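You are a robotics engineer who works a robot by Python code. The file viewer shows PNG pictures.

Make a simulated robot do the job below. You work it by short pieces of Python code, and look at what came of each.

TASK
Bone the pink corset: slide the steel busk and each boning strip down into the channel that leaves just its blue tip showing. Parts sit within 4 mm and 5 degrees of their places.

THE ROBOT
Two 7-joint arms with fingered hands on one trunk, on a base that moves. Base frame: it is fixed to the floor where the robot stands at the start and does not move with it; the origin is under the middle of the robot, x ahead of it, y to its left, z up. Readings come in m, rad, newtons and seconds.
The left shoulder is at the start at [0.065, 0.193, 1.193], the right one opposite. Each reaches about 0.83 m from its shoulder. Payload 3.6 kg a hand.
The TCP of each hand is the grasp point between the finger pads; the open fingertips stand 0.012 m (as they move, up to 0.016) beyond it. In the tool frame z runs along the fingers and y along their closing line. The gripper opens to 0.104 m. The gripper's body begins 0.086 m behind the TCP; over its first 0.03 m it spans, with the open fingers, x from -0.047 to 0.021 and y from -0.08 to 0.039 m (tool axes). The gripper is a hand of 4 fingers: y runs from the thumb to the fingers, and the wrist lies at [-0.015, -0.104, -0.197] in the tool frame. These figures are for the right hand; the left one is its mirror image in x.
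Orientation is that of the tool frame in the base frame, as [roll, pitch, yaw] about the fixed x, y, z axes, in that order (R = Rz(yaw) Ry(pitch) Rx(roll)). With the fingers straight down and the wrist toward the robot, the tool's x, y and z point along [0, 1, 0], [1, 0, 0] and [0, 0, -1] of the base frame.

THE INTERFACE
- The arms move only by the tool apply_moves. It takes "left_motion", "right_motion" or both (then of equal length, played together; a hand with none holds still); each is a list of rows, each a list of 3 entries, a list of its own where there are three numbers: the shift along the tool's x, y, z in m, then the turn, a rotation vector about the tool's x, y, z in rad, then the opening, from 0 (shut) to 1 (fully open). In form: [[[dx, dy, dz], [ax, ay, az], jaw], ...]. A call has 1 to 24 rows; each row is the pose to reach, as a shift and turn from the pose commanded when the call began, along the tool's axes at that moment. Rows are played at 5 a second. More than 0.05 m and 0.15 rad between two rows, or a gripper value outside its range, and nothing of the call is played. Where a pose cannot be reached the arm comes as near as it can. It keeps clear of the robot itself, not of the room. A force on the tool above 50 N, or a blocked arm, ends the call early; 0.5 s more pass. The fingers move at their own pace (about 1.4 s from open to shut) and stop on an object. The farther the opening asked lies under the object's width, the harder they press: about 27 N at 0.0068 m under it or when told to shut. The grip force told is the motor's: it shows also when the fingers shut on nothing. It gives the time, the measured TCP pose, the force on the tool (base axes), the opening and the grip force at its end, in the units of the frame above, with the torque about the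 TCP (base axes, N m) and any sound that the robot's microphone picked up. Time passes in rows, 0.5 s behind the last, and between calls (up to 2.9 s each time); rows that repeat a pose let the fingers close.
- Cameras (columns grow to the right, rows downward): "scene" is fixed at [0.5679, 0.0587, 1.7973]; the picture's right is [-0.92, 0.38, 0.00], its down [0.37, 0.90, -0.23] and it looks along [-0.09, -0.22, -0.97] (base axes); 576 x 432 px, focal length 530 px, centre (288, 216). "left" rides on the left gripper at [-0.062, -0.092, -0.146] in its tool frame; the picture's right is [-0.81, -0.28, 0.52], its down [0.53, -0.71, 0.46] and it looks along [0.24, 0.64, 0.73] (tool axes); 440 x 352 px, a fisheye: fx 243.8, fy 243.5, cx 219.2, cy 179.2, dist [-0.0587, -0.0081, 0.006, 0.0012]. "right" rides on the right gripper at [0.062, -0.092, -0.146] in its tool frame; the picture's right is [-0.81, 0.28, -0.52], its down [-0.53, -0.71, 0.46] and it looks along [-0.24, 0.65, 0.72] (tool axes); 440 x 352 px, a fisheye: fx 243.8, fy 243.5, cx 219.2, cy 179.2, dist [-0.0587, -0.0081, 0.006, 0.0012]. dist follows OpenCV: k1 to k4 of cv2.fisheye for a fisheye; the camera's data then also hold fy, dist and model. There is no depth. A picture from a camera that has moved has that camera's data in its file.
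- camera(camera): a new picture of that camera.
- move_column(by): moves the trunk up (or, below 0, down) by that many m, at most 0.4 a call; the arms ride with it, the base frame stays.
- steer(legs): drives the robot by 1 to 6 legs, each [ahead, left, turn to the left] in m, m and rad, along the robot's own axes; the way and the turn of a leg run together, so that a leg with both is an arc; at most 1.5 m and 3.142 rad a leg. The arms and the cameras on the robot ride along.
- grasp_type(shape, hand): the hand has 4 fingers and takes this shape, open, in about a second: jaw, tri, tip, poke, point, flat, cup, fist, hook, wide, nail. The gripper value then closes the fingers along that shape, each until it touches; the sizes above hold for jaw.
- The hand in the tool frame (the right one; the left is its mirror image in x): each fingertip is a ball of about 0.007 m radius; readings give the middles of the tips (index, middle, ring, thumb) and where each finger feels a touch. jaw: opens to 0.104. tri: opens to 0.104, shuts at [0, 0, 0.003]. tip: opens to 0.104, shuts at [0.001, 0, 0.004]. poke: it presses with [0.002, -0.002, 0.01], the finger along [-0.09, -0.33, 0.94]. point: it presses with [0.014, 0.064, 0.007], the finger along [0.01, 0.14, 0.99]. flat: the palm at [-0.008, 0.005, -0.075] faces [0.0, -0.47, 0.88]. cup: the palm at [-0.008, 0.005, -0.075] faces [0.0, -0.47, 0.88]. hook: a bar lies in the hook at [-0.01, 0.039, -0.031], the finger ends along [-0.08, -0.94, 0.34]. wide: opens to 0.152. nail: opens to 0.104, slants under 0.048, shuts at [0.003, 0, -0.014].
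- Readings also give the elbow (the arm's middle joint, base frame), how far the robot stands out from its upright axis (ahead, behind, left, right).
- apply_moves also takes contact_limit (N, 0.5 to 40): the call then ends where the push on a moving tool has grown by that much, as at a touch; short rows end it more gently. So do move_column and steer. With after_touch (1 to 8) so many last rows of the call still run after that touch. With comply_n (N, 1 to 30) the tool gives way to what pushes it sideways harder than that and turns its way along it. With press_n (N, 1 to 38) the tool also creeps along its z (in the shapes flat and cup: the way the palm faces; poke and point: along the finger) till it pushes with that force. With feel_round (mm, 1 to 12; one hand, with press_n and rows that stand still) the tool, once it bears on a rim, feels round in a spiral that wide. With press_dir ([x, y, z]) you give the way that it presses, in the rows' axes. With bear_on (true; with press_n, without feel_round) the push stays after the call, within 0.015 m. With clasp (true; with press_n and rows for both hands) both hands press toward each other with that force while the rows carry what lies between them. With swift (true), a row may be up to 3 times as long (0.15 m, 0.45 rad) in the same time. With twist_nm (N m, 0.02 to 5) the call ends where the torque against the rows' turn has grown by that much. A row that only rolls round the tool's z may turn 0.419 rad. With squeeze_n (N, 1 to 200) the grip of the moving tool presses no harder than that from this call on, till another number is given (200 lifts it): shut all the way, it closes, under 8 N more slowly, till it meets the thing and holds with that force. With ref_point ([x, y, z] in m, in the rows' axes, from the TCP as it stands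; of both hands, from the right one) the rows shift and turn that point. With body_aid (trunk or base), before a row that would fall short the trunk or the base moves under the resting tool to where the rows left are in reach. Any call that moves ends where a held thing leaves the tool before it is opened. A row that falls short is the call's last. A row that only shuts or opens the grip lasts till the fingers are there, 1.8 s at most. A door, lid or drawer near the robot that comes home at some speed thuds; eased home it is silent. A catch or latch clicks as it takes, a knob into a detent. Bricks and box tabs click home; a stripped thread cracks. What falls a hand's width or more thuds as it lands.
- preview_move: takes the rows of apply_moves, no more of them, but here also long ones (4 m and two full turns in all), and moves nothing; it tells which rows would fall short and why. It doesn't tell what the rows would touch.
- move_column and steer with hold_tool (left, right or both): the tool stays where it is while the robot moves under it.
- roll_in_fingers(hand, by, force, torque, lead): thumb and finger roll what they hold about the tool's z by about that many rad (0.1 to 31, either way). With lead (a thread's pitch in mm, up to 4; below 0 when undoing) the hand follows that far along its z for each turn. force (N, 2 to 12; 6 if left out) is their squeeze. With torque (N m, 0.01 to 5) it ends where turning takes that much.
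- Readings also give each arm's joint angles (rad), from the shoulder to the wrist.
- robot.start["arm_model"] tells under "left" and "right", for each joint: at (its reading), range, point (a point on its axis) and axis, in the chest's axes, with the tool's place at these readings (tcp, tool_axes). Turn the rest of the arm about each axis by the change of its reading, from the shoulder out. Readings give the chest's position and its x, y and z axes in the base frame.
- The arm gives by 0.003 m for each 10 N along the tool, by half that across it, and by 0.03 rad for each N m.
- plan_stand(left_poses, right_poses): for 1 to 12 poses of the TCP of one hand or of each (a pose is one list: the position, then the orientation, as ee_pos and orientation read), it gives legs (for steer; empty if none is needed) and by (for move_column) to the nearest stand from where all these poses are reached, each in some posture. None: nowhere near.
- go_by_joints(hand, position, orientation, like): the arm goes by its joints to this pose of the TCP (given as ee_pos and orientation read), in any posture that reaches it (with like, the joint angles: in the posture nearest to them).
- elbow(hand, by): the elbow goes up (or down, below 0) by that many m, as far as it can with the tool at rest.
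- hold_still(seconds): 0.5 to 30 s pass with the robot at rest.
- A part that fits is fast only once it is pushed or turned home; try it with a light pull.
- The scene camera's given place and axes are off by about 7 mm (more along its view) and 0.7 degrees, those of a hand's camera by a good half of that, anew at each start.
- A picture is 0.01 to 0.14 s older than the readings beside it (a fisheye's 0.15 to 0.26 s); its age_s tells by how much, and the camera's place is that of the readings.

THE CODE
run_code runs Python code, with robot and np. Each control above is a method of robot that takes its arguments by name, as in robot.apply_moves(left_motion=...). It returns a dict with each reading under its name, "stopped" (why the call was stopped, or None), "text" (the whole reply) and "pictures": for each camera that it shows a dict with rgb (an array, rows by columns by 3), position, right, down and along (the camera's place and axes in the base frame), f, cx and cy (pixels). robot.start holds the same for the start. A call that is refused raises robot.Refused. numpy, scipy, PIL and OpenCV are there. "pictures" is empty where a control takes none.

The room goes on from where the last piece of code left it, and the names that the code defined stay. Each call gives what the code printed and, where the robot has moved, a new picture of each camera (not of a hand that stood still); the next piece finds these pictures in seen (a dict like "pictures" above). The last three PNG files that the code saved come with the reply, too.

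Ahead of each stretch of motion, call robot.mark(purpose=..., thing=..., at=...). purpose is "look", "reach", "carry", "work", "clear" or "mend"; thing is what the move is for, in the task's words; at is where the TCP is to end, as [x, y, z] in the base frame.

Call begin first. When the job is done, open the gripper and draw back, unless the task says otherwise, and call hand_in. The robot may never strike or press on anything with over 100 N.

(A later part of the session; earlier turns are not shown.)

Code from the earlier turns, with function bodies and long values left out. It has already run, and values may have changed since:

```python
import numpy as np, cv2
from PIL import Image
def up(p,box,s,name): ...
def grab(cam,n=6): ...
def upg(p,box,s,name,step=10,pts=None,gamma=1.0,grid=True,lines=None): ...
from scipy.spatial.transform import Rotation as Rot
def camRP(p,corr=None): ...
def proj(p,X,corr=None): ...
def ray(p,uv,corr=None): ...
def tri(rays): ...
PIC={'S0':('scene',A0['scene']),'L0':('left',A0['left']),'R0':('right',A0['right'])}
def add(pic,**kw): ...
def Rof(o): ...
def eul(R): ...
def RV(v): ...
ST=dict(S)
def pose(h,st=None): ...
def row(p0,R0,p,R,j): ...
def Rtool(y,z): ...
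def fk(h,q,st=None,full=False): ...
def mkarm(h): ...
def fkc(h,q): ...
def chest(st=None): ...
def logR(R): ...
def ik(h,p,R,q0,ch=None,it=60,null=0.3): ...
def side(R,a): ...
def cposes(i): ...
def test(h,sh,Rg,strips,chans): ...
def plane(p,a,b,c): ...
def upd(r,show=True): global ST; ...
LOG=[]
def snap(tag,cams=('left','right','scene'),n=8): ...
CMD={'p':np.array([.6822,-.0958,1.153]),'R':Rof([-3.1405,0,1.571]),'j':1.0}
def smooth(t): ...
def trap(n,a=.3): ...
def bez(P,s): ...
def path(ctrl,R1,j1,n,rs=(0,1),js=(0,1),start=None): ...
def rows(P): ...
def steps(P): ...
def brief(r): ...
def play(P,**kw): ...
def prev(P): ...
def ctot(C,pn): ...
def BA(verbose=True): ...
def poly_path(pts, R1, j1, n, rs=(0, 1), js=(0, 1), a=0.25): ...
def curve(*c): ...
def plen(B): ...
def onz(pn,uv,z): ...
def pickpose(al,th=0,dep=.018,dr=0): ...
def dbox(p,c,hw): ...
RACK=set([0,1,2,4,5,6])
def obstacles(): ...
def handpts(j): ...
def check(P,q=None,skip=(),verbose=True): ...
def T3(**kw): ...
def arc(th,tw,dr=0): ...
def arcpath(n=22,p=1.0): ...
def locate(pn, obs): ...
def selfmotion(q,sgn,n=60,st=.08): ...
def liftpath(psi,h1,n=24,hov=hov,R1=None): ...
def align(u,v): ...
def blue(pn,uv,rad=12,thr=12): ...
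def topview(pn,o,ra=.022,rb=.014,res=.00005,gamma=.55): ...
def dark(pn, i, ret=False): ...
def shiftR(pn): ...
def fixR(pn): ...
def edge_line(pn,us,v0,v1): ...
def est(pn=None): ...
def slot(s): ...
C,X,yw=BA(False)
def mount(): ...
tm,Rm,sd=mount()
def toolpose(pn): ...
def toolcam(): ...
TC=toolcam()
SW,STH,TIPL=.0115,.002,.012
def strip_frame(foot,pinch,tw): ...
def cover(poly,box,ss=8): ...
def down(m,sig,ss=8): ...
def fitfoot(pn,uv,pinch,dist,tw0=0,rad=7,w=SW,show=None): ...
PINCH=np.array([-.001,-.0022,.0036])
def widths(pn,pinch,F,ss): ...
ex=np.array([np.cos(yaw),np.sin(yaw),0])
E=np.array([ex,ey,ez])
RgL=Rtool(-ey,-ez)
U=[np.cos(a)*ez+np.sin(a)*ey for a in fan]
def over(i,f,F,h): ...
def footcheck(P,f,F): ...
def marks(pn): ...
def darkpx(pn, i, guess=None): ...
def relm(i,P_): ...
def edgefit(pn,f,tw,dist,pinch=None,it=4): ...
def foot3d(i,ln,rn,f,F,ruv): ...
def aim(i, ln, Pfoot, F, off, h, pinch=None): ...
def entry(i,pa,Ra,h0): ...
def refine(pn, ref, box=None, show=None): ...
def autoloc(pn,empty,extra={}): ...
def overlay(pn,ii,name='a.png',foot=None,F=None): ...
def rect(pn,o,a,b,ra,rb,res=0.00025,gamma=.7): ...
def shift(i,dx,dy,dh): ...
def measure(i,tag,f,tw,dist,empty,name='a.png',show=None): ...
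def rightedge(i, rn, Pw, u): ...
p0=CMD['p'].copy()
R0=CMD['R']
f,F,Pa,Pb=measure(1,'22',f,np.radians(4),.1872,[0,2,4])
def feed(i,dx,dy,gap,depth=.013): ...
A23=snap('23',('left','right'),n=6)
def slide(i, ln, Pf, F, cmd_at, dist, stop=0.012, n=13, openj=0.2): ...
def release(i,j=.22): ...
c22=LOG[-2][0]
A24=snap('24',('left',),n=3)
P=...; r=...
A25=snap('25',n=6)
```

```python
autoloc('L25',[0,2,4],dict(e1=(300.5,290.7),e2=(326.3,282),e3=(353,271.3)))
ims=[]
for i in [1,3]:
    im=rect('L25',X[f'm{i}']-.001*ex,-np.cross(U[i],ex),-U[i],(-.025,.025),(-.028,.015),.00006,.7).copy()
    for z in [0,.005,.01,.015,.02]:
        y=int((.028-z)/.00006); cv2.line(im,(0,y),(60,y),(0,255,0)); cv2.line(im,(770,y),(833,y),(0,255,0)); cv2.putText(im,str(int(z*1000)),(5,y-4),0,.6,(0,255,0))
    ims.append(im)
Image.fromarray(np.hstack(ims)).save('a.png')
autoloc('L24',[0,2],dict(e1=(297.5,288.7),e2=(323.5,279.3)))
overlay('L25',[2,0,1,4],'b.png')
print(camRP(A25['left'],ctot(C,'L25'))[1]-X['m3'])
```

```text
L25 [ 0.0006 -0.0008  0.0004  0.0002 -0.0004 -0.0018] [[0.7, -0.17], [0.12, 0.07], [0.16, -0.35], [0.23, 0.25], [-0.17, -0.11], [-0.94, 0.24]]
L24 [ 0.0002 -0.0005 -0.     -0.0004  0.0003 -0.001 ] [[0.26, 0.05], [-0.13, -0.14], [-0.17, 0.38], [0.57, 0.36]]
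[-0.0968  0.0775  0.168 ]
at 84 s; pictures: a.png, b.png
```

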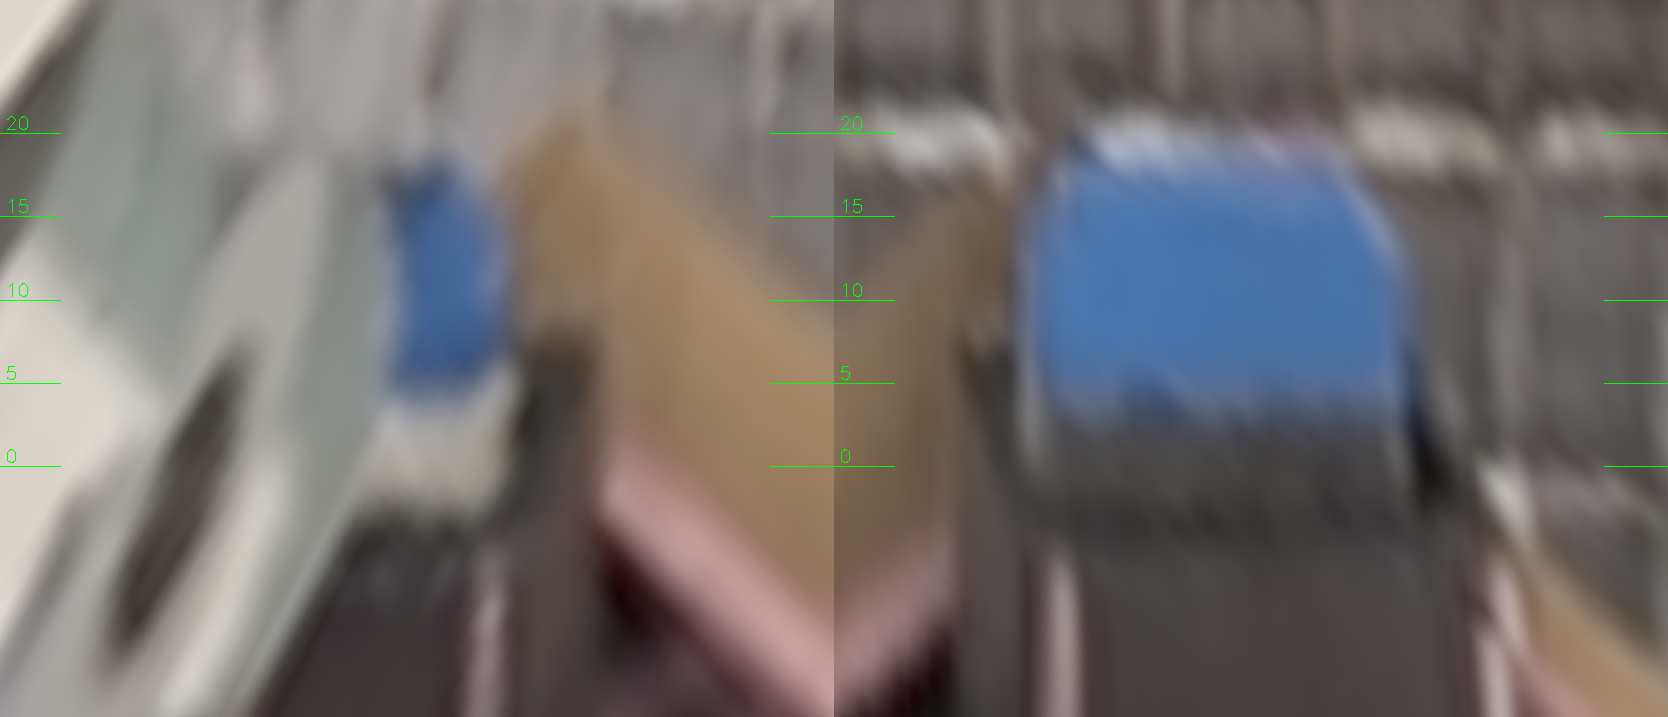

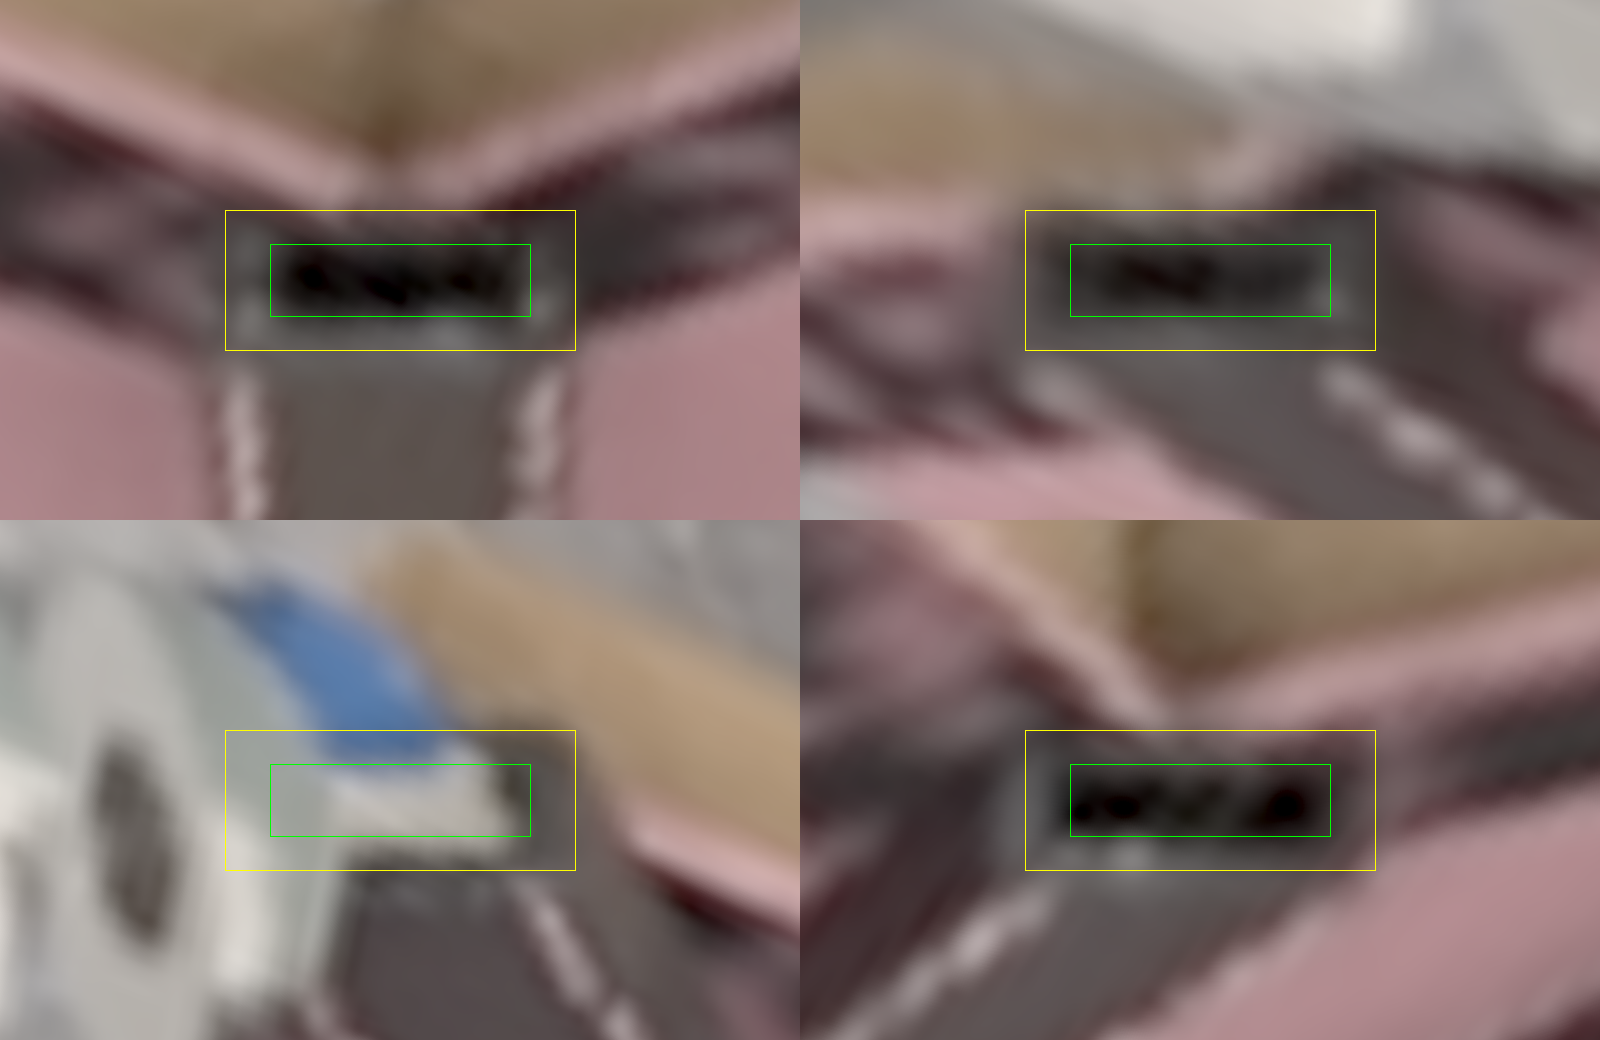

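```python
pt,Rt=toolpose('L25'); idx=pt+Rt@np.array([-.0005,.0178,.0045]); ri=relm(1,idx); print(ri)
p0,R0,j=CMD['p'].copy(),CMD['R'].copy(),CMD['j']
def at(s,h): return (p0+shift(1,-ri[0]*s,-ri[1]*s,h-ri[2]),R0,j)
P=[at(.25,ri[2]),at(.65,ri[2]-.001),at(.92,.031),at(1,.027),at(1,.024)]+[at(1,h) for h in [.0225,.021,.0195,.018,.0165,.015,.0135]]
robot.mark(purpose='work',thing='long boning strip',at=at(1,.021)[0].tolist())
r=play(P,contact_limit=5)
A26=snap('26',('left','right'),n=6)
e=est('L26'); print([relm(1,q+CMD['R']@np.array(ST['left_fingertips'][0])) for q in e])
upg(A26['left'],(170,170,330,290),8,'a.png',gamma=.7)
upg(A26['right'],(10,0,80,70),12,'b.png',gamma=.7)
```

```text
[0.0188 0.002  0.0338]
t 87.3 stopped stopped in row 11 (left hand): the force on the tool changed by as much as was asked; the commanded pose now lies on the row's line, as far along as the tool got | ee [ 0.7024 -0.0083  1.0253] err [-0.003   0.0005  0.0067] rot err [-0.07 -0.46  0.39]
  F [-0.3, -0.4, 1.6] M [-0.02, -0.02, 0.01] w 0.0249 grip 0.1 tips [[-0.0002, 0.0191, 0.0041], [0.0088, -0.0038, -0.0473], [0.0247, -0.0075, -0.0556], [-0.0001, -0.0193, 0.0031]] q [2.042, 0.995, -1.573, 1.869, 1.007, -1.011, 1.096]
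  > left_touch: [[-0.0005, 0.0186, 0.01], -, -, -]
  > left joints allow a turn about the tool's z of: [2.443, -2.793]
  > stopped in row 11 (left hand): the force on the tool changed by as much as was asked; the commanded pose now lies on the row's line, as far along as the tool got
[array([-0.0007, -0.0011,  0.0201]), array([ 0.0007, -0.0014,  0.0212]), array([ 0.0002, -0.002 ,  0.0226])]
at 87 s; pictures: scene, left, a.png, b.png
```

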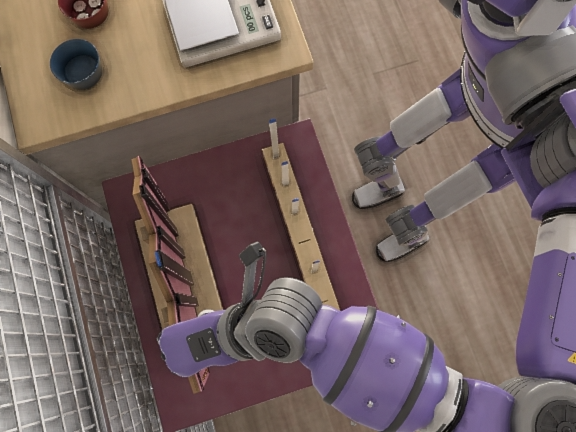

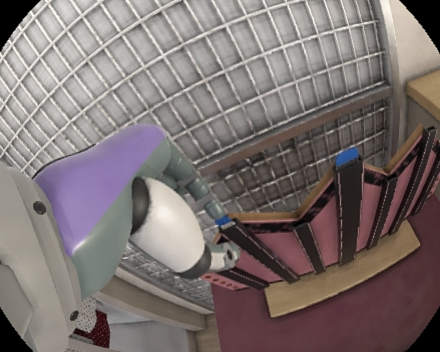

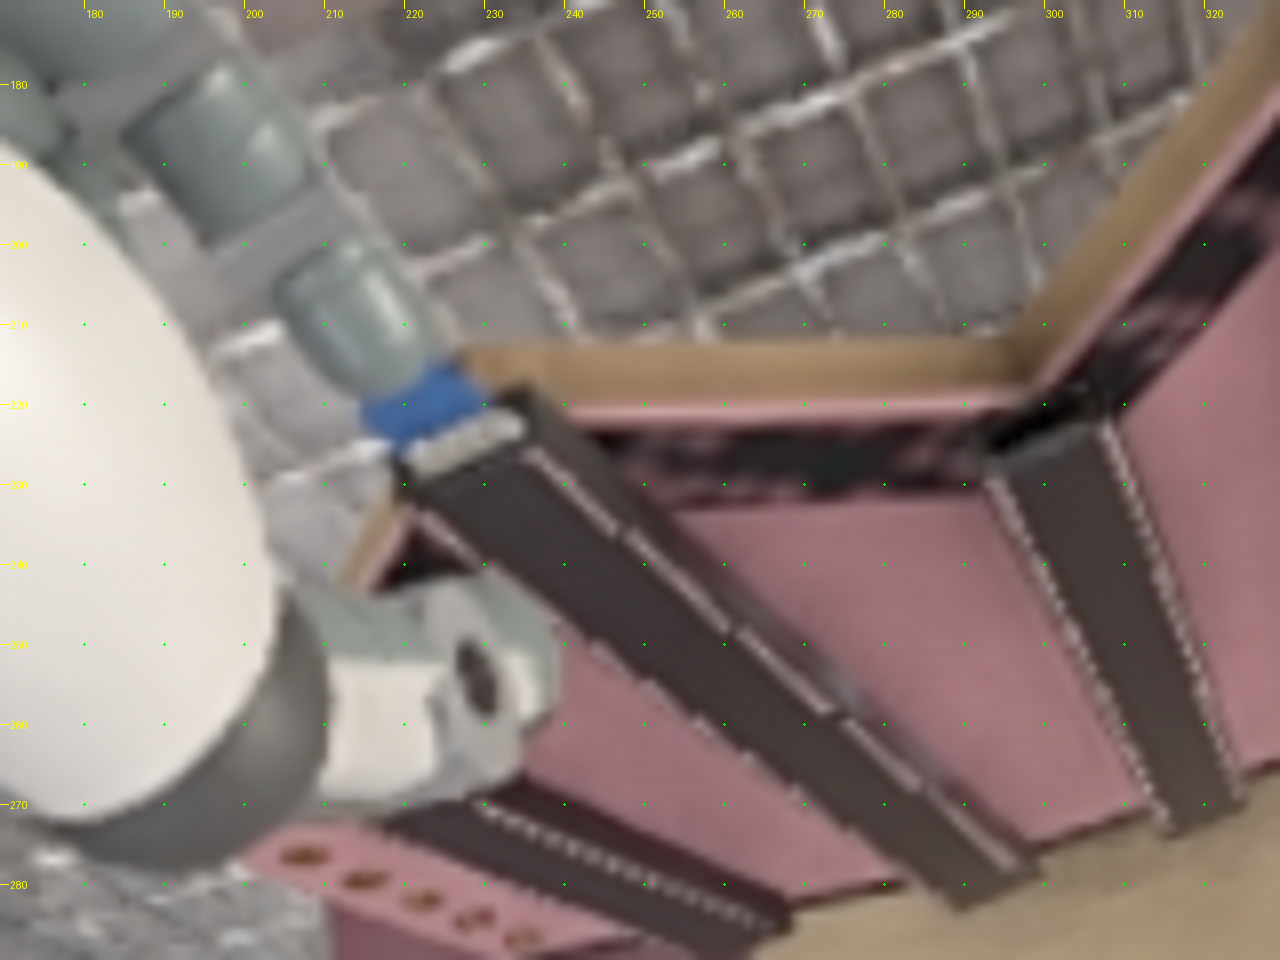

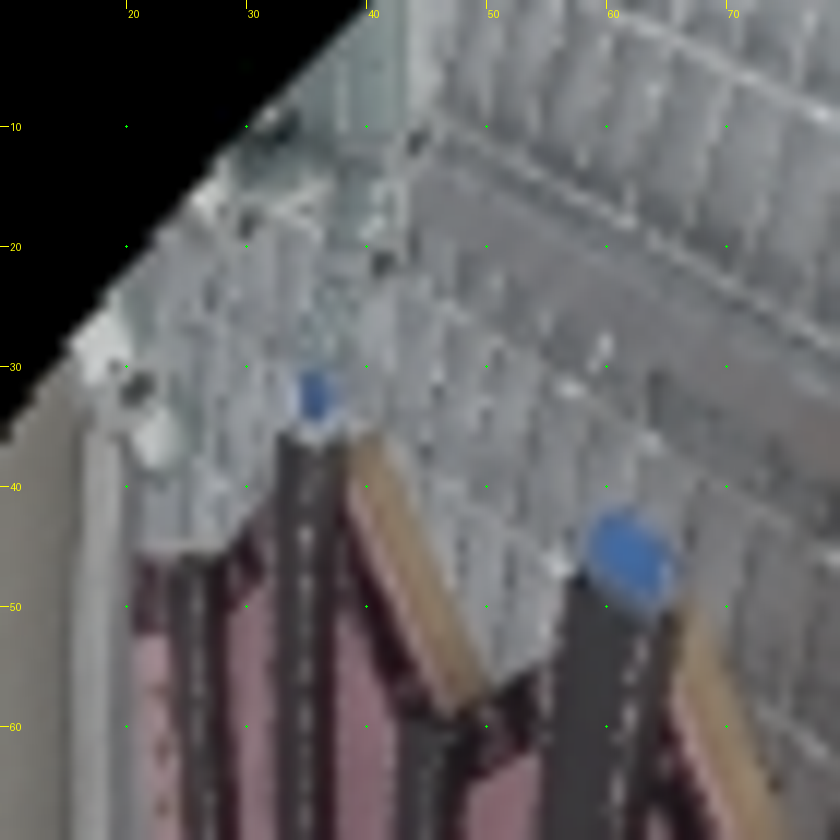

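```python
CMD['p']=at(1,.0208)[0]; print(est('L26')-CMD['p'])
DONE={1,3}
_obs0=obstacles
def obstacles():
    O=_obs0()
    for i in DONE: O[f'tip{i}']=(X[f'm{i}']+U[i]*.008,np.array([.001,.011 if i==3 else .006,.008]))
    return O
def grasp_pose(s):
    g=slot(s)+[.0003,-.0012,0]; g[2]=X[f't{s}'][2]-.006; return g
def reach_path(s,i,n=22,j=.3,up=.03):
    g=grasp_pose(s); p0=CMD['p']; top=g+[0,0,.04]
    B=curve(p0,p0+U[i]*up-.01*ex,np.r_[top[:2]+.0*ex[:2],max(p0[2]+.03,top[2]+.09)],top)+[g]
    L=plen(B); return poly_path(B,RgL,j,n,rs=(.05,1-.045/L),js=(.1,.5),a=.27),g
P,g=reach_path(0,1); prev(P); check(P[2:]); print(g)
for p,R,j in P[::2]: print(p)
```

```text
[[-0.0031 -0.0004 -0.0006]
 [-0.0017 -0.0007  0.0005]
 [-0.0022 -0.0011  0.002 ]]
(np.float64(0.019230348146905708), np.float64(0.12829413638936465)) every row is in reach
left fingertips at the last pose, as now bent (base frame): [[0.496, 0.052, 0.909], [0.506, 0.075, 0.96], [0.523, 0.076, 0.968], [0.499, 0.09, 0.91]]
margin 0.52 err 0.0 q [ 1.47  1.35 -1.21  1.87  2.03 -1.2  -1.3 ] [('tip1', (0.009, 0, 9)), ('s0', (0.013, 19, 0)), ('corset', (0.025, 0, 9)), ('s2', (0.081, 19, 2)), ('tip3', (0.096, 0, 0))]
[0.4985 0.0717 0.9138]
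[ 0.7048 -0.0076  1.0273]
[ 0.6953 -0.0038  1.0349]
[0.6719 0.0053 1.0411]
[0.6374 0.0185 1.0431]
[0.6017 0.0323 1.0398]
[0.5667 0.0456 1.0312]
[0.534  0.0581 1.0155]
[0.5081 0.068  0.9893]
[0.4985 0.0717 0.9542]
[0.4985 0.0717 0.9283]
[0.4985 0.0717 0.9154]
at 87 s; pictures: scene
```

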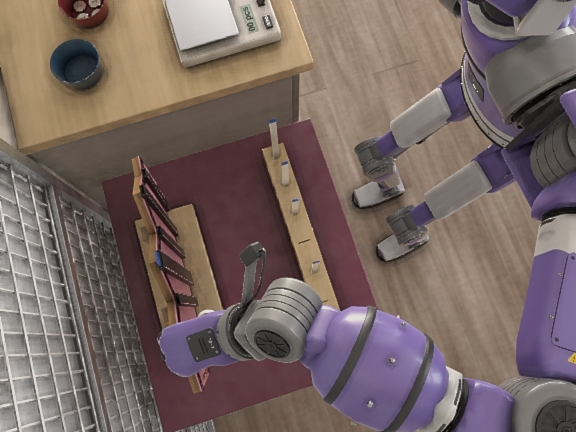

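```python
robot.mark(purpose='reach',thing='medium boning strip',at=g.tolist())
r=play(P+[(g,RgL,0.0)],squeeze_n=6)
A27=snap('27',('left',),n=6)
upg(A27['left'],(190,190,310,290),9,'a.png',gamma=.8)
print(est('L27')-CMD['p'])
```

```text
t 94.0 stopped None | ee [0.4986 0.071  0.9126] err [ 0.0001 -0.0007 -0.0012] rot err [-0.14  0.18  0.38]
  F [0.7, -1.4, 0.5] M [0.0, 0.05, 0.01] w 0.0002 grip 6.3 tips [[-0.0022, 0.0043, 0.0045], [0.008, -0.0041, -0.0516], [0.0252, -0.0061, -0.0603], [0.0001, -0.0102, 0.0027]] q [1.785, 1.36, -1.592, 1.869, 2.096, -1.126, -1.339]
  > left_touch: [[-0.0022, -0.0016, 0.0036], -, -, [0.0005, -0.0039, 0.0031]]
  > left joints allow a turn about the tool's z of: [2.443, -3.316]
[[ 0.0001 -0.0007 -0.0012]
 [-0.0012 -0.0001 -0.001 ]
 [-0.0003 -0.     -0.0008]]
at 94 s; pictures: scene, left, a.png
```

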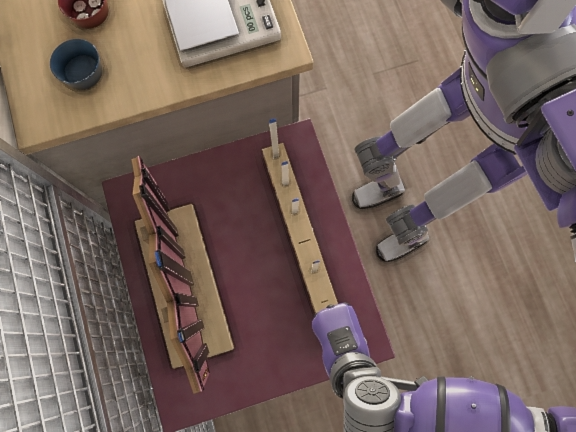

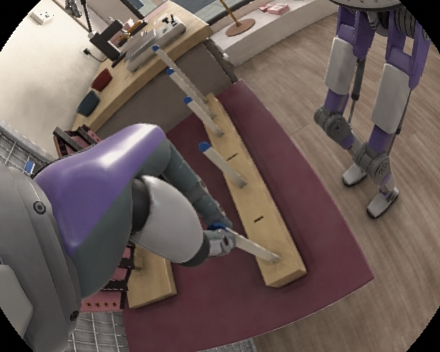

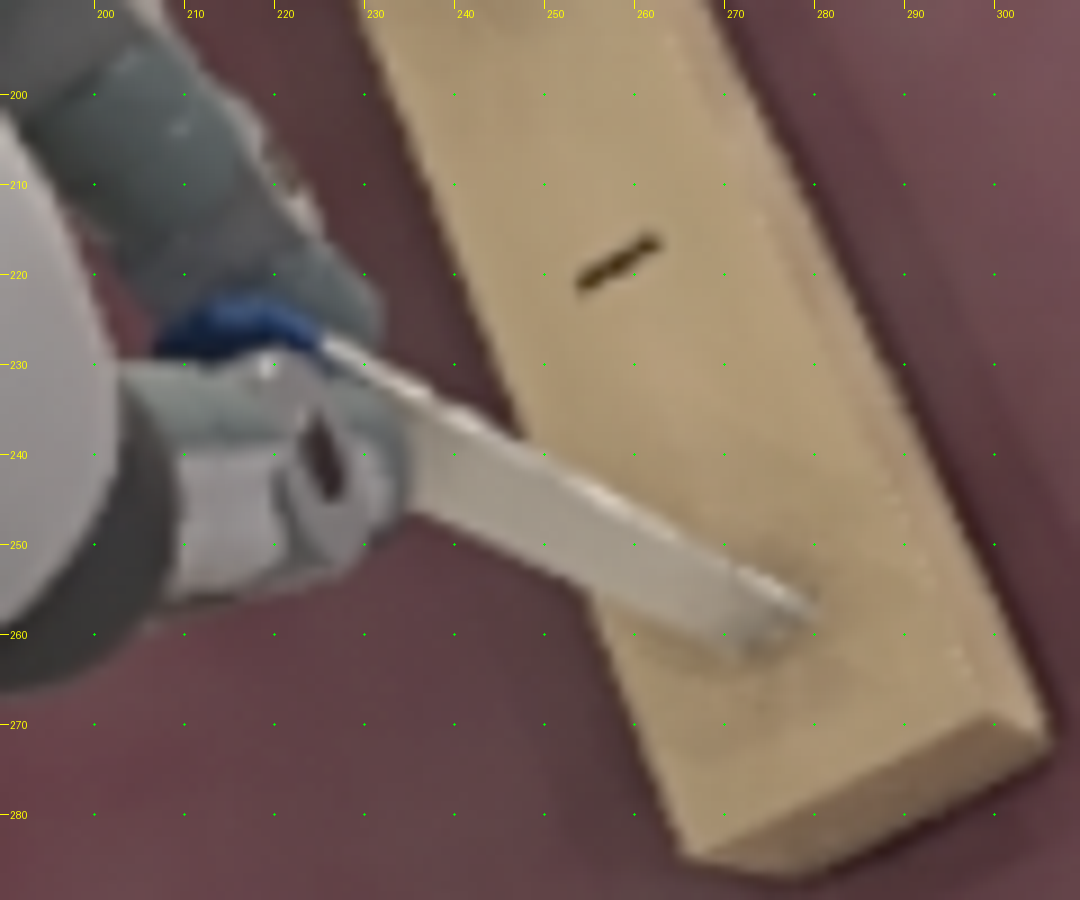

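```python
def nominal(dist,sw=7,tw=6,ip=.017):
    a=np.array([ip,-np.sin(np.radians(sw)),np.cos(np.radians(sw))]); f=PINCH+a/np.linalg.norm(a)*dist
    return f,strip_frame(f,PINCH,np.radians(tw))
def carry_path(i,f,F,h=.017,n=24,bias=(.001,0,0)):
    hov,R1=over(i,f,F,h); hov=hov+np.array(bias); p0=CMD['p'].copy(); p1=p0+[0,0,.05]
    B=[p0]+curve(p1,p1+[0,0,.55*(hov[2]-p1[2])+.03],hov-.075*ex+U[i]*.035,hov+U[i]*.012-.004*ex,hov)
    L=plen(B); return poly_path(B,R1,0,n,rs=(.055/L,.93),a=.3),hov
RACK.discard(0); dist=.1512
f,F=nominal(dist); P,hov=carry_path(2,f,F); prev(P); check(P); footcheck(P[7:],f,F)
print(np.array([relm(2,p+R@f) for p,R,j in P[::2]]+[relm(2,P[-1][0]+P[-1][1]@f)]))
robot.mark(purpose='carry',thing='medium boning strip',at=hov.tolist())
r=play(P)
A28=snap('28',('left','right'),n=10)
upg(A28['left'],(200,200,400,330),7,'c.png',gamma=.6,pts=marks('L28'))
print(blue('L28',proj(TC,f)[0],rad=12,thr=5),proj(TC,f))
```

```text
(np.float64(0.02397705340796824), np.float64(0.12631072512489583)) every row is in reach
left fingertips at the last pose, as now bent (base frame): [[0.723, -0.061, 1.135], [0.709, -0.047, 1.189], [0.705, -0.03, 1.196], [0.71, -0.059, 1.135]]
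margin 0.46 err 0.0 q [ 2.15  0.74 -1.36  1.7   1.1  -1.38  1.02] [('s2', (0.091, 0, 5)), ('fence', (0.097, 23, 5)), ('tip3', (0.11, 23, 0)), ('tip1', (0.115, 23, 9)), ('rack', (0.118, 0, 0))]
strip clearance (np.float64(0.0102), 'cor0.045', 16)
[[-0.228   0.1541 -0.1925]
 [-0.228   0.1534 -0.1792]
 [-0.228   0.152  -0.1526]
 [-0.2265  0.1457 -0.1135]
 [-0.2126  0.1282 -0.0717]
 [-0.1881  0.105  -0.0371]
 [-0.1563  0.0793 -0.0094]
 [-0.1189  0.053   0.0121]
 [-0.0766  0.0281  0.0269]
 [-0.0378  0.0098  0.0327]
 [-0.0114  0.0016  0.0305]
 [ 0.0002  0.0001  0.0244]
 [ 0.001   0.0001  0.023 ]]
t 99.0 stopped None | ee [ 0.7205 -0.0582  1.137 ] err [-0.0005  0.0009 -0.0026] rot err [0.   0.07 0.11]
  F [-0.4, 0.0, 0.1] M [-0.01, -0.01, 0.0] w 0.0002 grip 5.9 tips [[-0.0032, 0.0022, 0.0042], [0.0101, -0.0033, -0.0574], [0.0247, -0.0044, -0.0661], [-0.0012, -0.0101, 0.0033]] q [2.269, 0.754, -1.518, 1.71, 1.169, -1.304, 1.058]
  > left_touch: [[-0.0023, -0.0015, 0.003], -, -, [-0.0015, -0.0037, 0.0022]]
  > left joints allow a turn about the tool's z of: [2.094, -1.92]
(array([285.5476, 271.8575]), array([-0.9541,  0.2993]), array([2.5652, 6.8648]), np.float32(566.3)) [[286.0133 276.187 ]]
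at 99 s; pictures: scene, left, c.png
```

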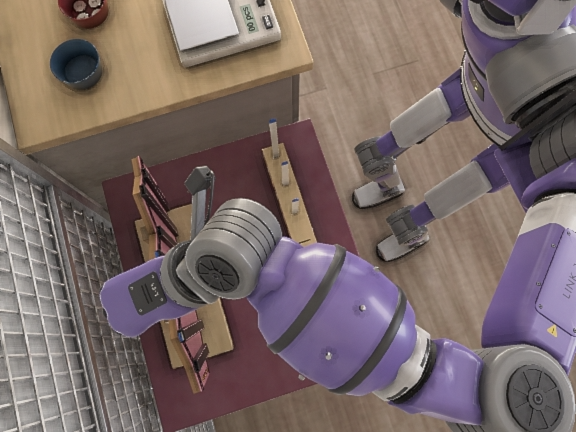

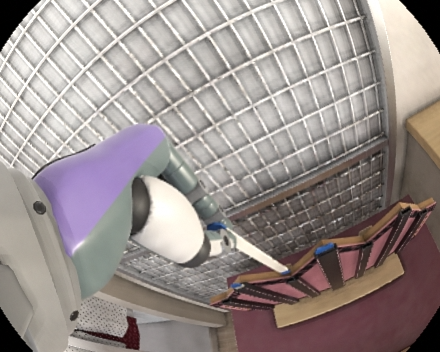

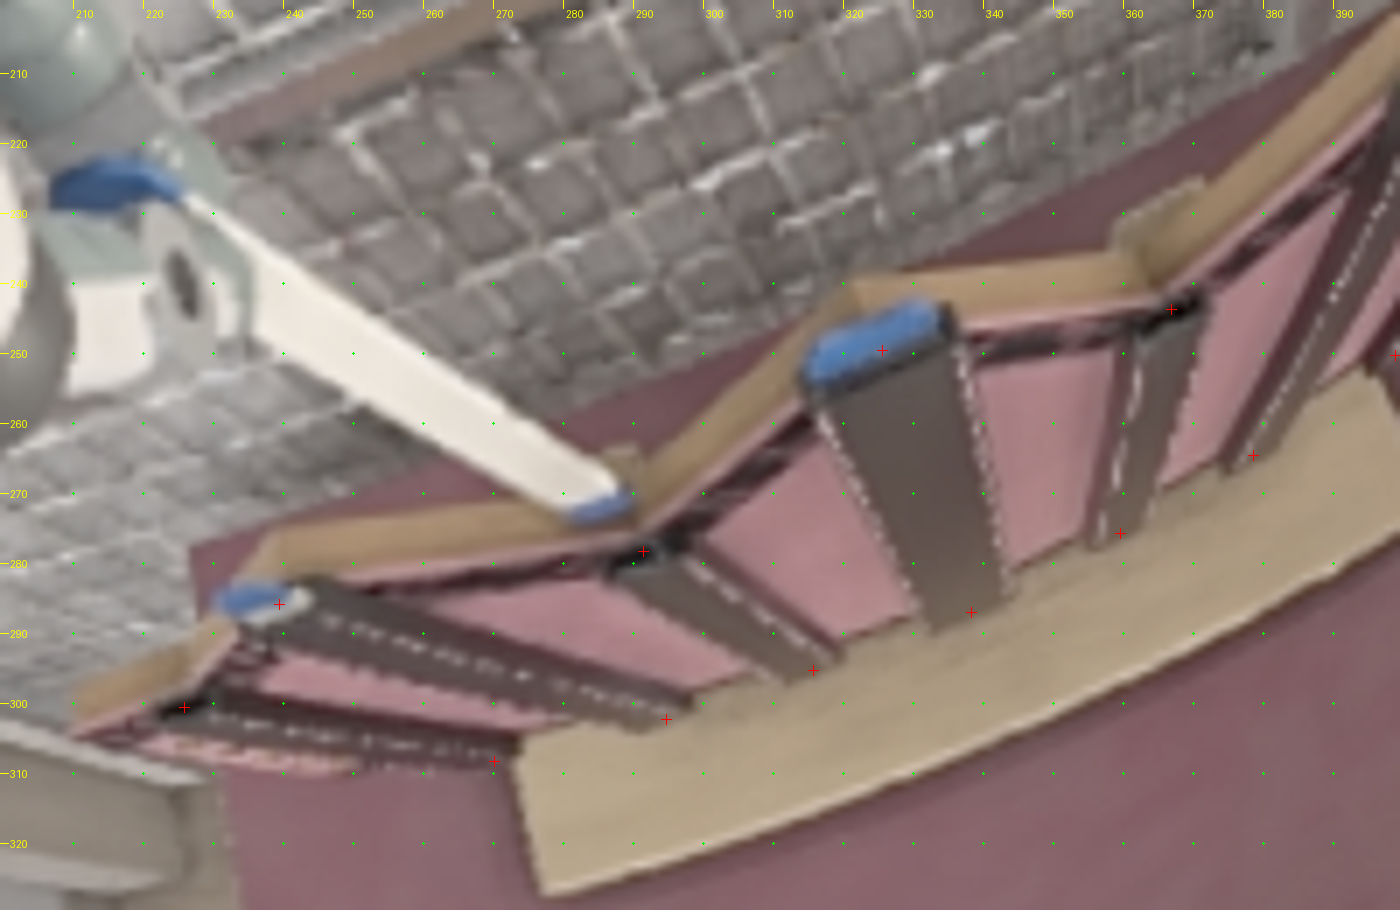

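```python
FKB=[]
def prior(pn):
    p=PIC[pn][1]
    if 'raw' not in p: p['raw']={k:p[k] for k in ['position','right','down','along']}
    st=p['st']; Rr,tr=camRP(p['raw']); pe,Re=pose('left',st); pf,Rf=fk('left',st['left_joint angles'],st)
    U_,_,Vt=np.linalg.svd(Rf); Rf=U_@Vt
    R=Rot.from_matrix(np.array([Rr,Re@Rm,Rf@Rm])).mean([1,.8,1]).as_matrix(); t=np.average([tr,pe+Re@tm,pf+Rf@tm+FKOFF],0,[1,.8,1.5])
    p.update(position=t,right=R[:,0],down=R[:,1],along=R[:,2])
D=[]
for pn,(c,p) in PIC.items():
    if c=='left' and 'st' in p and p['position'][0]>.55 and pn[1:].isdigit() and int(pn[1:])>=18:
        st=p['st']; pf,Rf=fk('left',st['left_joint angles'],st); pe,Re=pose('left',st); D.append((camRP(p)[1]+pe+Re@tm)/2-(pf+Rf@tm))
FKOFF=np.mean(D,0); print(FKOFF,np.std(D,0))
def from_px(uv,dist):
    t,d=ray(TC,uv); b=(t-PINCH)@d; return t+d*(-b+np.sqrt(b*b-((t-PINCH)@(t-PINCH)-dist**2)))
prior('L28')
f,F,Pa,Pb=measure(2,'28',from_px((285.4,271.9),dist),np.radians(6),dist,[0,2,4]); print(rightedge(2,'R28',Pa,U[2]))
print([edgefit('L28',f,np.radians(t),dist)[2] for t in [0,6,12]], blue('L28',(285,272),rad=7,thr=5))
```

```text
[ 0.0001  0.     -0.    ] [0.0006 0.0006 0.0007]
L28 [-0.0002 -0.0001 -0.0002 -0.0006 -0.0005 -0.0013] [[0.26, 0.08], [-0.9, 0.34], [0.61, -0.48]]
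in hand [ 0.     -0.0138  0.1543] twist 9.8 width 0.0132
by length [0.0059 0.0005 0.0224] with right cam [0.0057 0.0003 0.0231] resid px [-0.5044  0.0585]
axis [-0.0454  0.0059  0.999 ] width [-0.0025  1.     -0.006 ] true-CMD [-0.0018  0.0015 -0.0008]
0.0010730497017445205
[np.float64(9.571192040387585), np.float64(9.788671813581631), np.float64(10.656147672511745)] (array([285.5476, 271.8575]), array([-0.9541,  0.2993]), array([2.5652, 6.8648]), np.float32(566.3))
at 99 s; pictures: a.png, b.png
```

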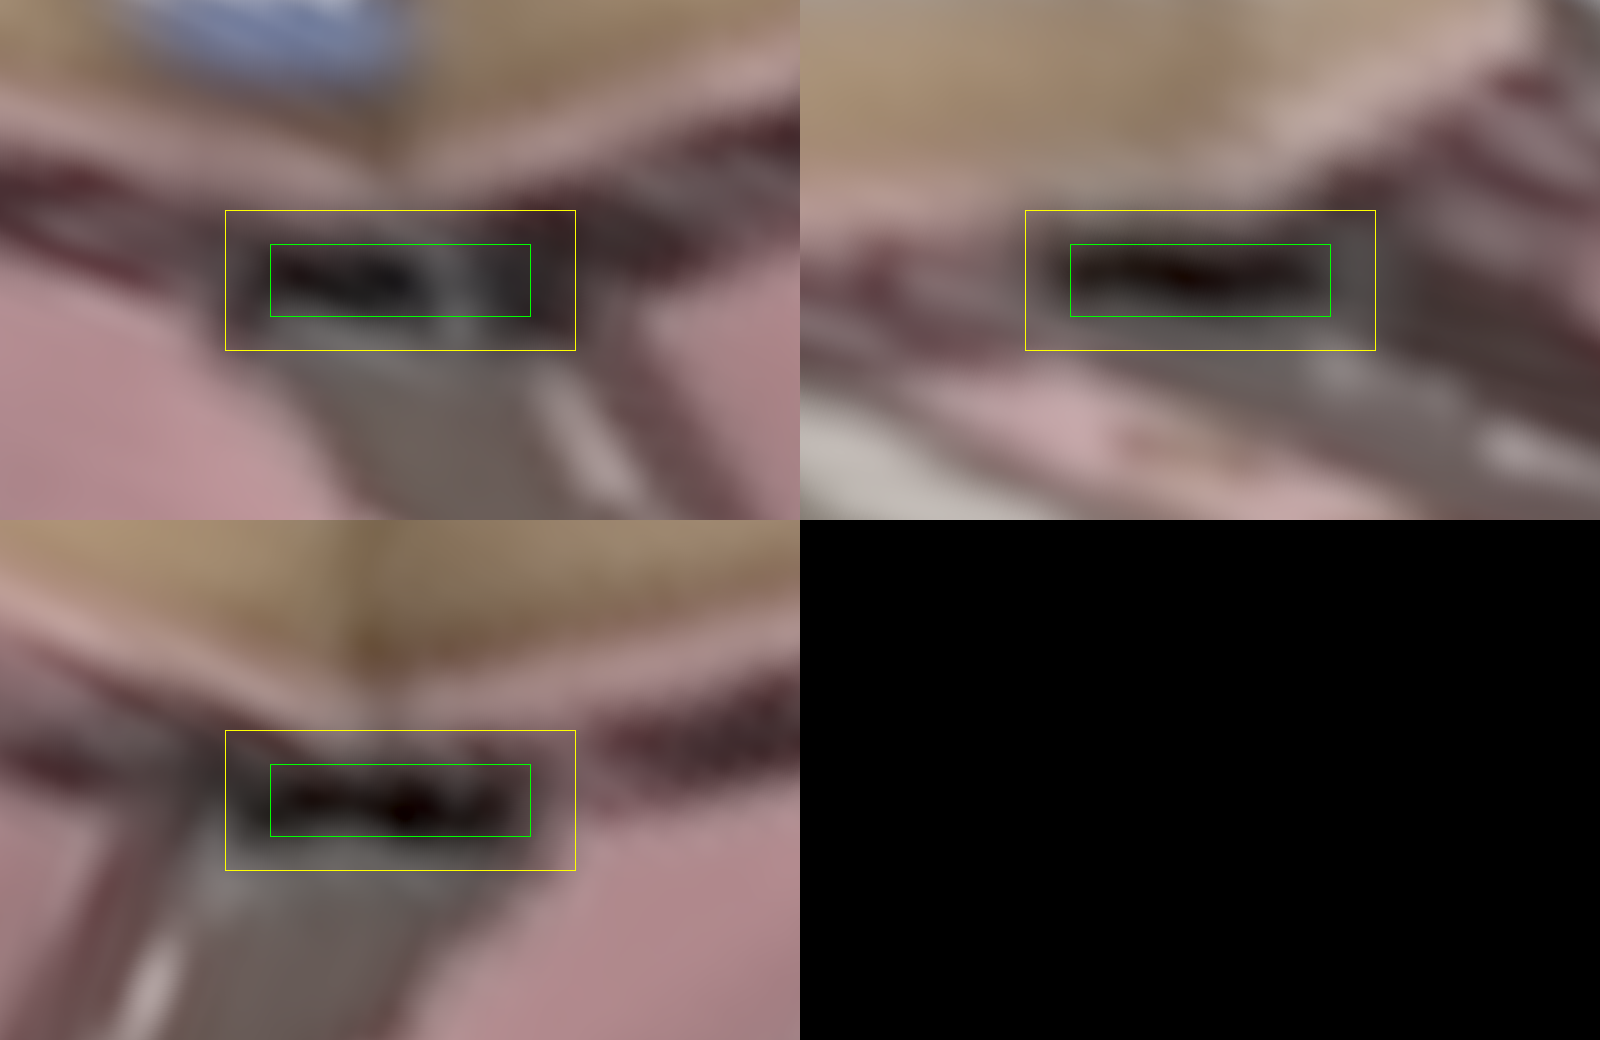

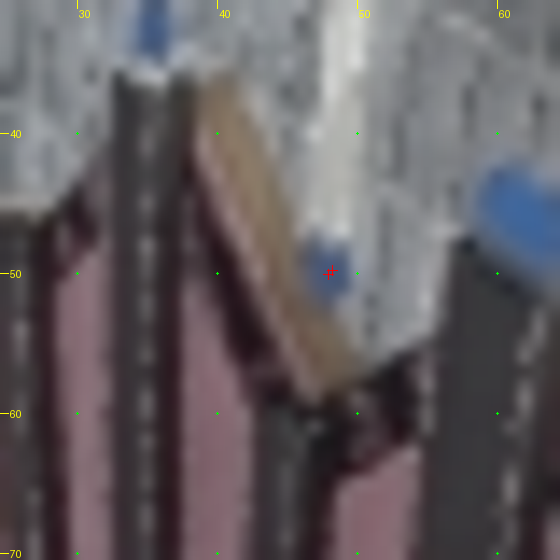

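```python
def approach(i,ln,Pf,F,h1=.0022,off=(0,0)):
    pa,Ra,f=aim(i,ln,Pf,F,off,0); p0,R0=CMD['p'].copy(),CMD['R'].copy(); w=logR(R0.T@Ra); h0=(p0-pa)@U[i]; lat=p0-pa-U[i]*h0
    print('lateral',E@lat,'h0',round(h0,4),'turn',np.degrees(E@logR(Ra@R0.T)).round(2))
    return [(pa+U[i]*(h0+(h1-h0)*t)+(1-s)*lat,R0@RV(w*s),0) for s,t in [(.2,.03),(.6,.16),(.92,.4),(1,.66),(1,.87),(1,.97),(1,1)]],f
F=strip_frame(f,PINCH,np.radians(8.5)); dist=.1505
P,f=approach(2,'L28',Pb,F,off=(0,.0003))
robot.mark(purpose='carry',thing='medium boning strip',at=P[-1][0].tolist())
r=play(P)
A29=snap('29',('left','right'),n=10); prior('L29')
f,F,Pa,Pb=measure(2,'29',f,np.radians(8.5),dist,[0,4,5],show=[2,0,4,5]); print(rightedge(2,'R29',Pa,U[2]))
```

```text
lateral [-0.0011  0.0011 -0.0001] h0 0.017 turn [0.36 2.64 2.22]
t 100.6 stopped None | ee [ 0.72   -0.0597  1.1233] err [-0.0019  0.0013 -0.0016] rot err [-0.11  0.   -0.09]
  F [0.3, -0.7, 0.7] M [-0.02, 0.05, 0.02] w 0.0002 grip 6.4 tips [[-0.0032, 0.0022, 0.0042], [0.0101, -0.0033, -0.0574], [0.0247, -0.0044, -0.0661], [-0.0012, -0.0101, 0.0033]] q [2.251, 0.721, -1.529, 1.677, 1.173, -1.337, 1.084]
  > left_touch: [[-0.002, -0.0029, 0.003], -, -, [-0.0026, -0.0041, 0.0032]]
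  > left joints allow a turn about the tool's z of: [1.92, -1.92]
L29 [-0.0005 -0.0008  0.0004 -0.0007 -0.0015 -0.0026] [[-0.02, 0.19], [0.08, 0.01], [-0.3, -0.13]]
in hand [ 0.     -0.0141  0.1536] twist 12.2 width 0.0134
by length [0.0006 0.0001 0.0081] with right cam [0.001  0.0005 0.0067] resid px [-0.14  0.02]
axis [0.0011 0.0009 1.    ] width [ 0.0001  1.     -0.0009] true-CMD [-0.001   0.0014 -0.0009]
-1.2212624888387723e-05
at 101 s; pictures: scene, left, a.png, b.png
```

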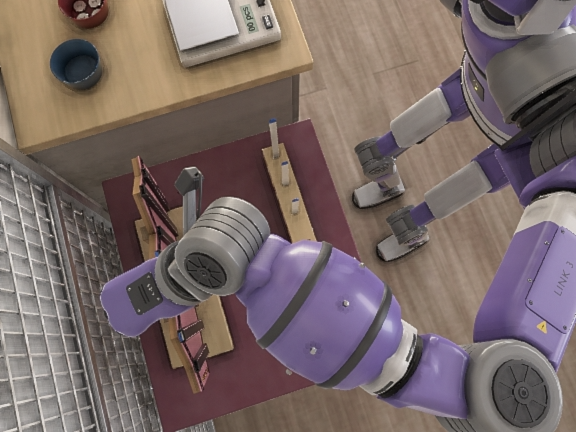

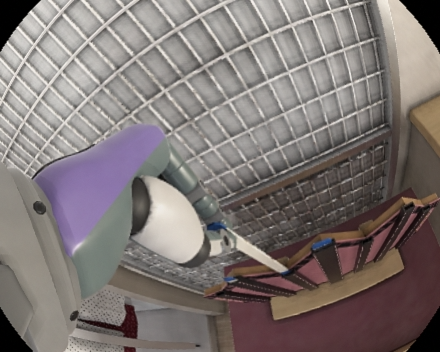

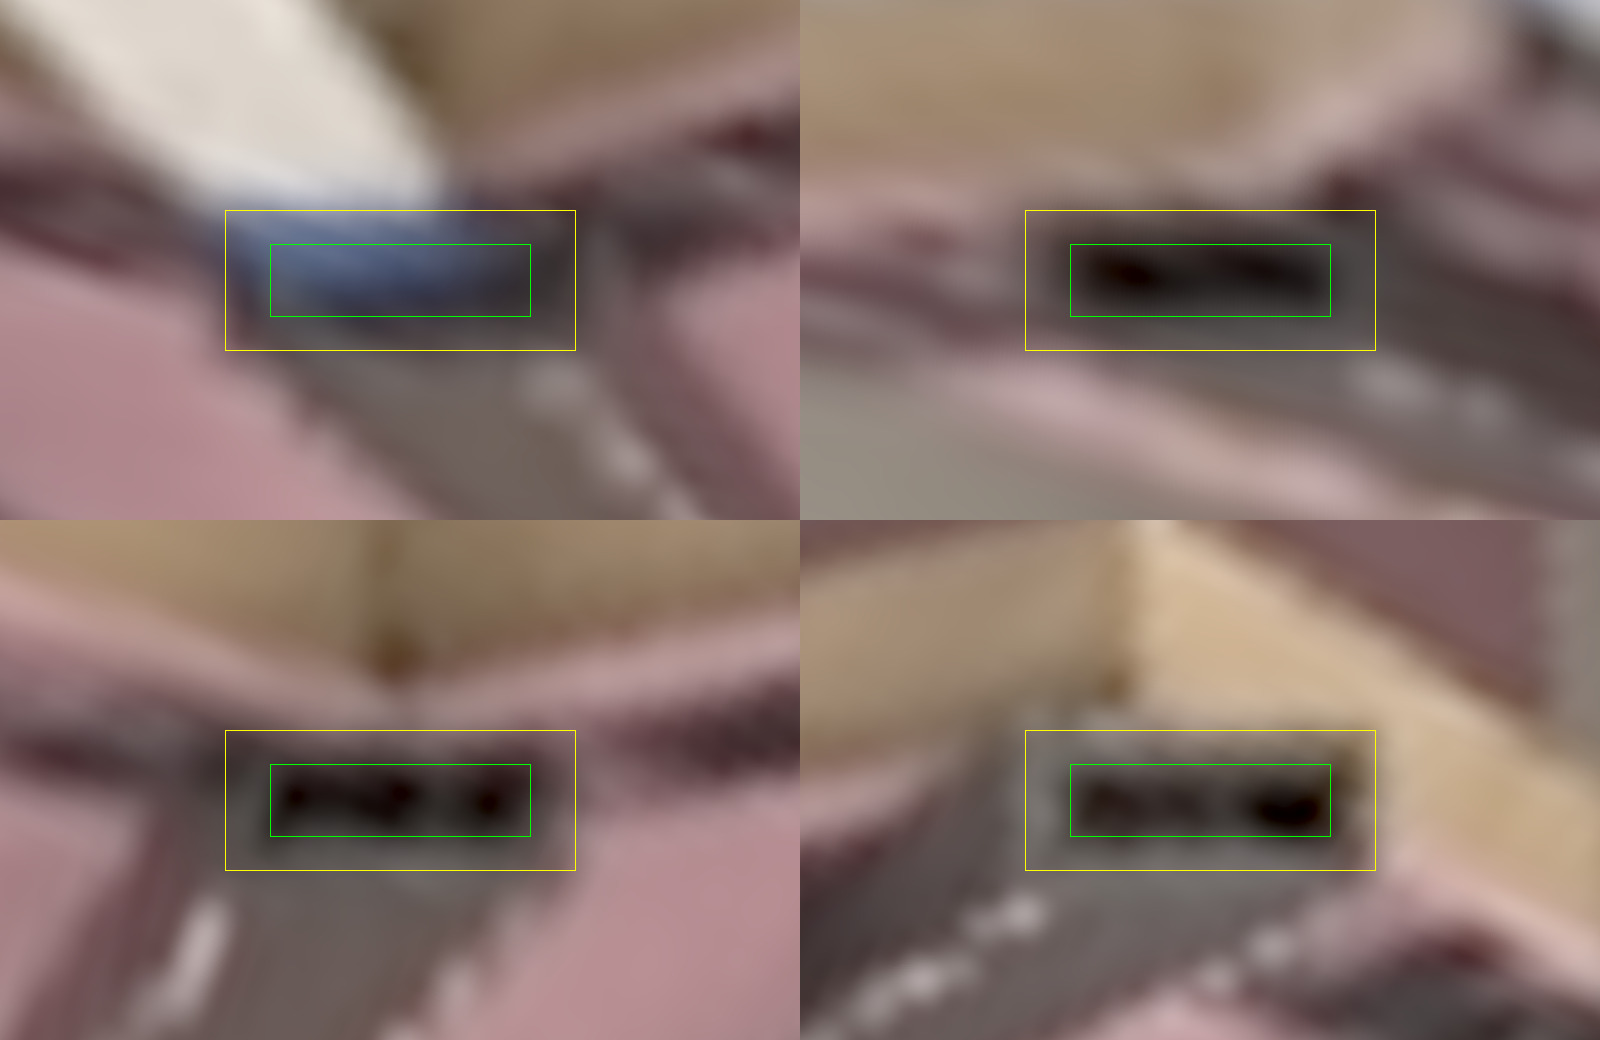

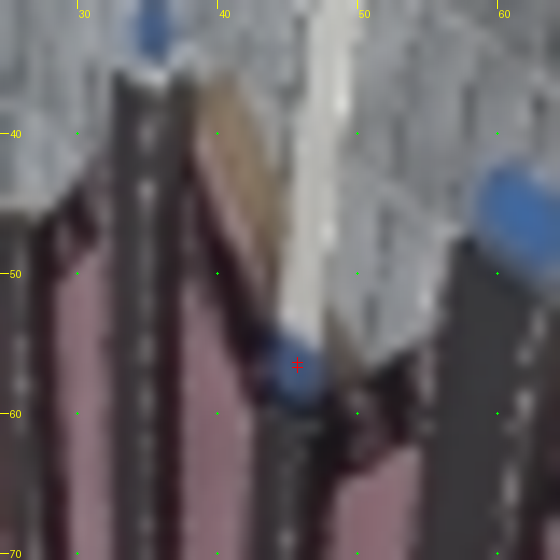

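```python
c29=dict(CMD)
P=feed(2,-.0008,-.0001,.002)
robot.mark(purpose='work',thing='medium boning strip',at=P[-1][0].tolist())
r=play(P,contact_limit=2.5)
A30=snap('30',('left','right'),n=6)
def entered(i,tag):
    u=proj(PIC['L'+tag][1],X[f'm{i}'],C['left'])[0].astype(int); a=upg(PIC['L'+tag][1],(u[0]-35,u[1]-30,u[0]+35,u[1]+25),10,'t.png',gamma=.6,grid=False)
    u=proj(PIC['R'+tag][1],X[f'm{i}'],C['right'])[0].astype(int); b=upg(PIC['R'+tag][1],(max(0,u[0]-25),u[1]-30,u[0]+25,u[1]+25),10,'t.png',gamma=.7,grid=False)
    Image.fromarray(np.hstack([np.array(a),np.array(b)])).save('t.png')
entered(2,'30')
```

```text
t 102.5 stopped None | ee [ 0.7195 -0.0621  1.1086] err [-0.0016 -0.0002 -0.0013] rot err [-0.11  0.   -0.09]
  F [0.2, 0.0, 0.0] M [-0.03, -0.01, -0.01] w 0.0002 grip 6.1 tips [[-0.0032, 0.0022, 0.0042], [0.0101, -0.0033, -0.0574], [0.0247, -0.0044, -0.0661], [-0.0012, -0.0101, 0.0033]] q [2.238, 0.728, -1.562, 1.696, 1.154, -1.306, 1.114]
  > left_touch: [[-0.0015, -0.0023, 0.0027], -, -, [-0.0016, -0.004, 0.0026]]
  > left joints allow a turn about the tool's z of: [2.094, -1.92]
at 103 s; pictures: scene, left, t.png
```

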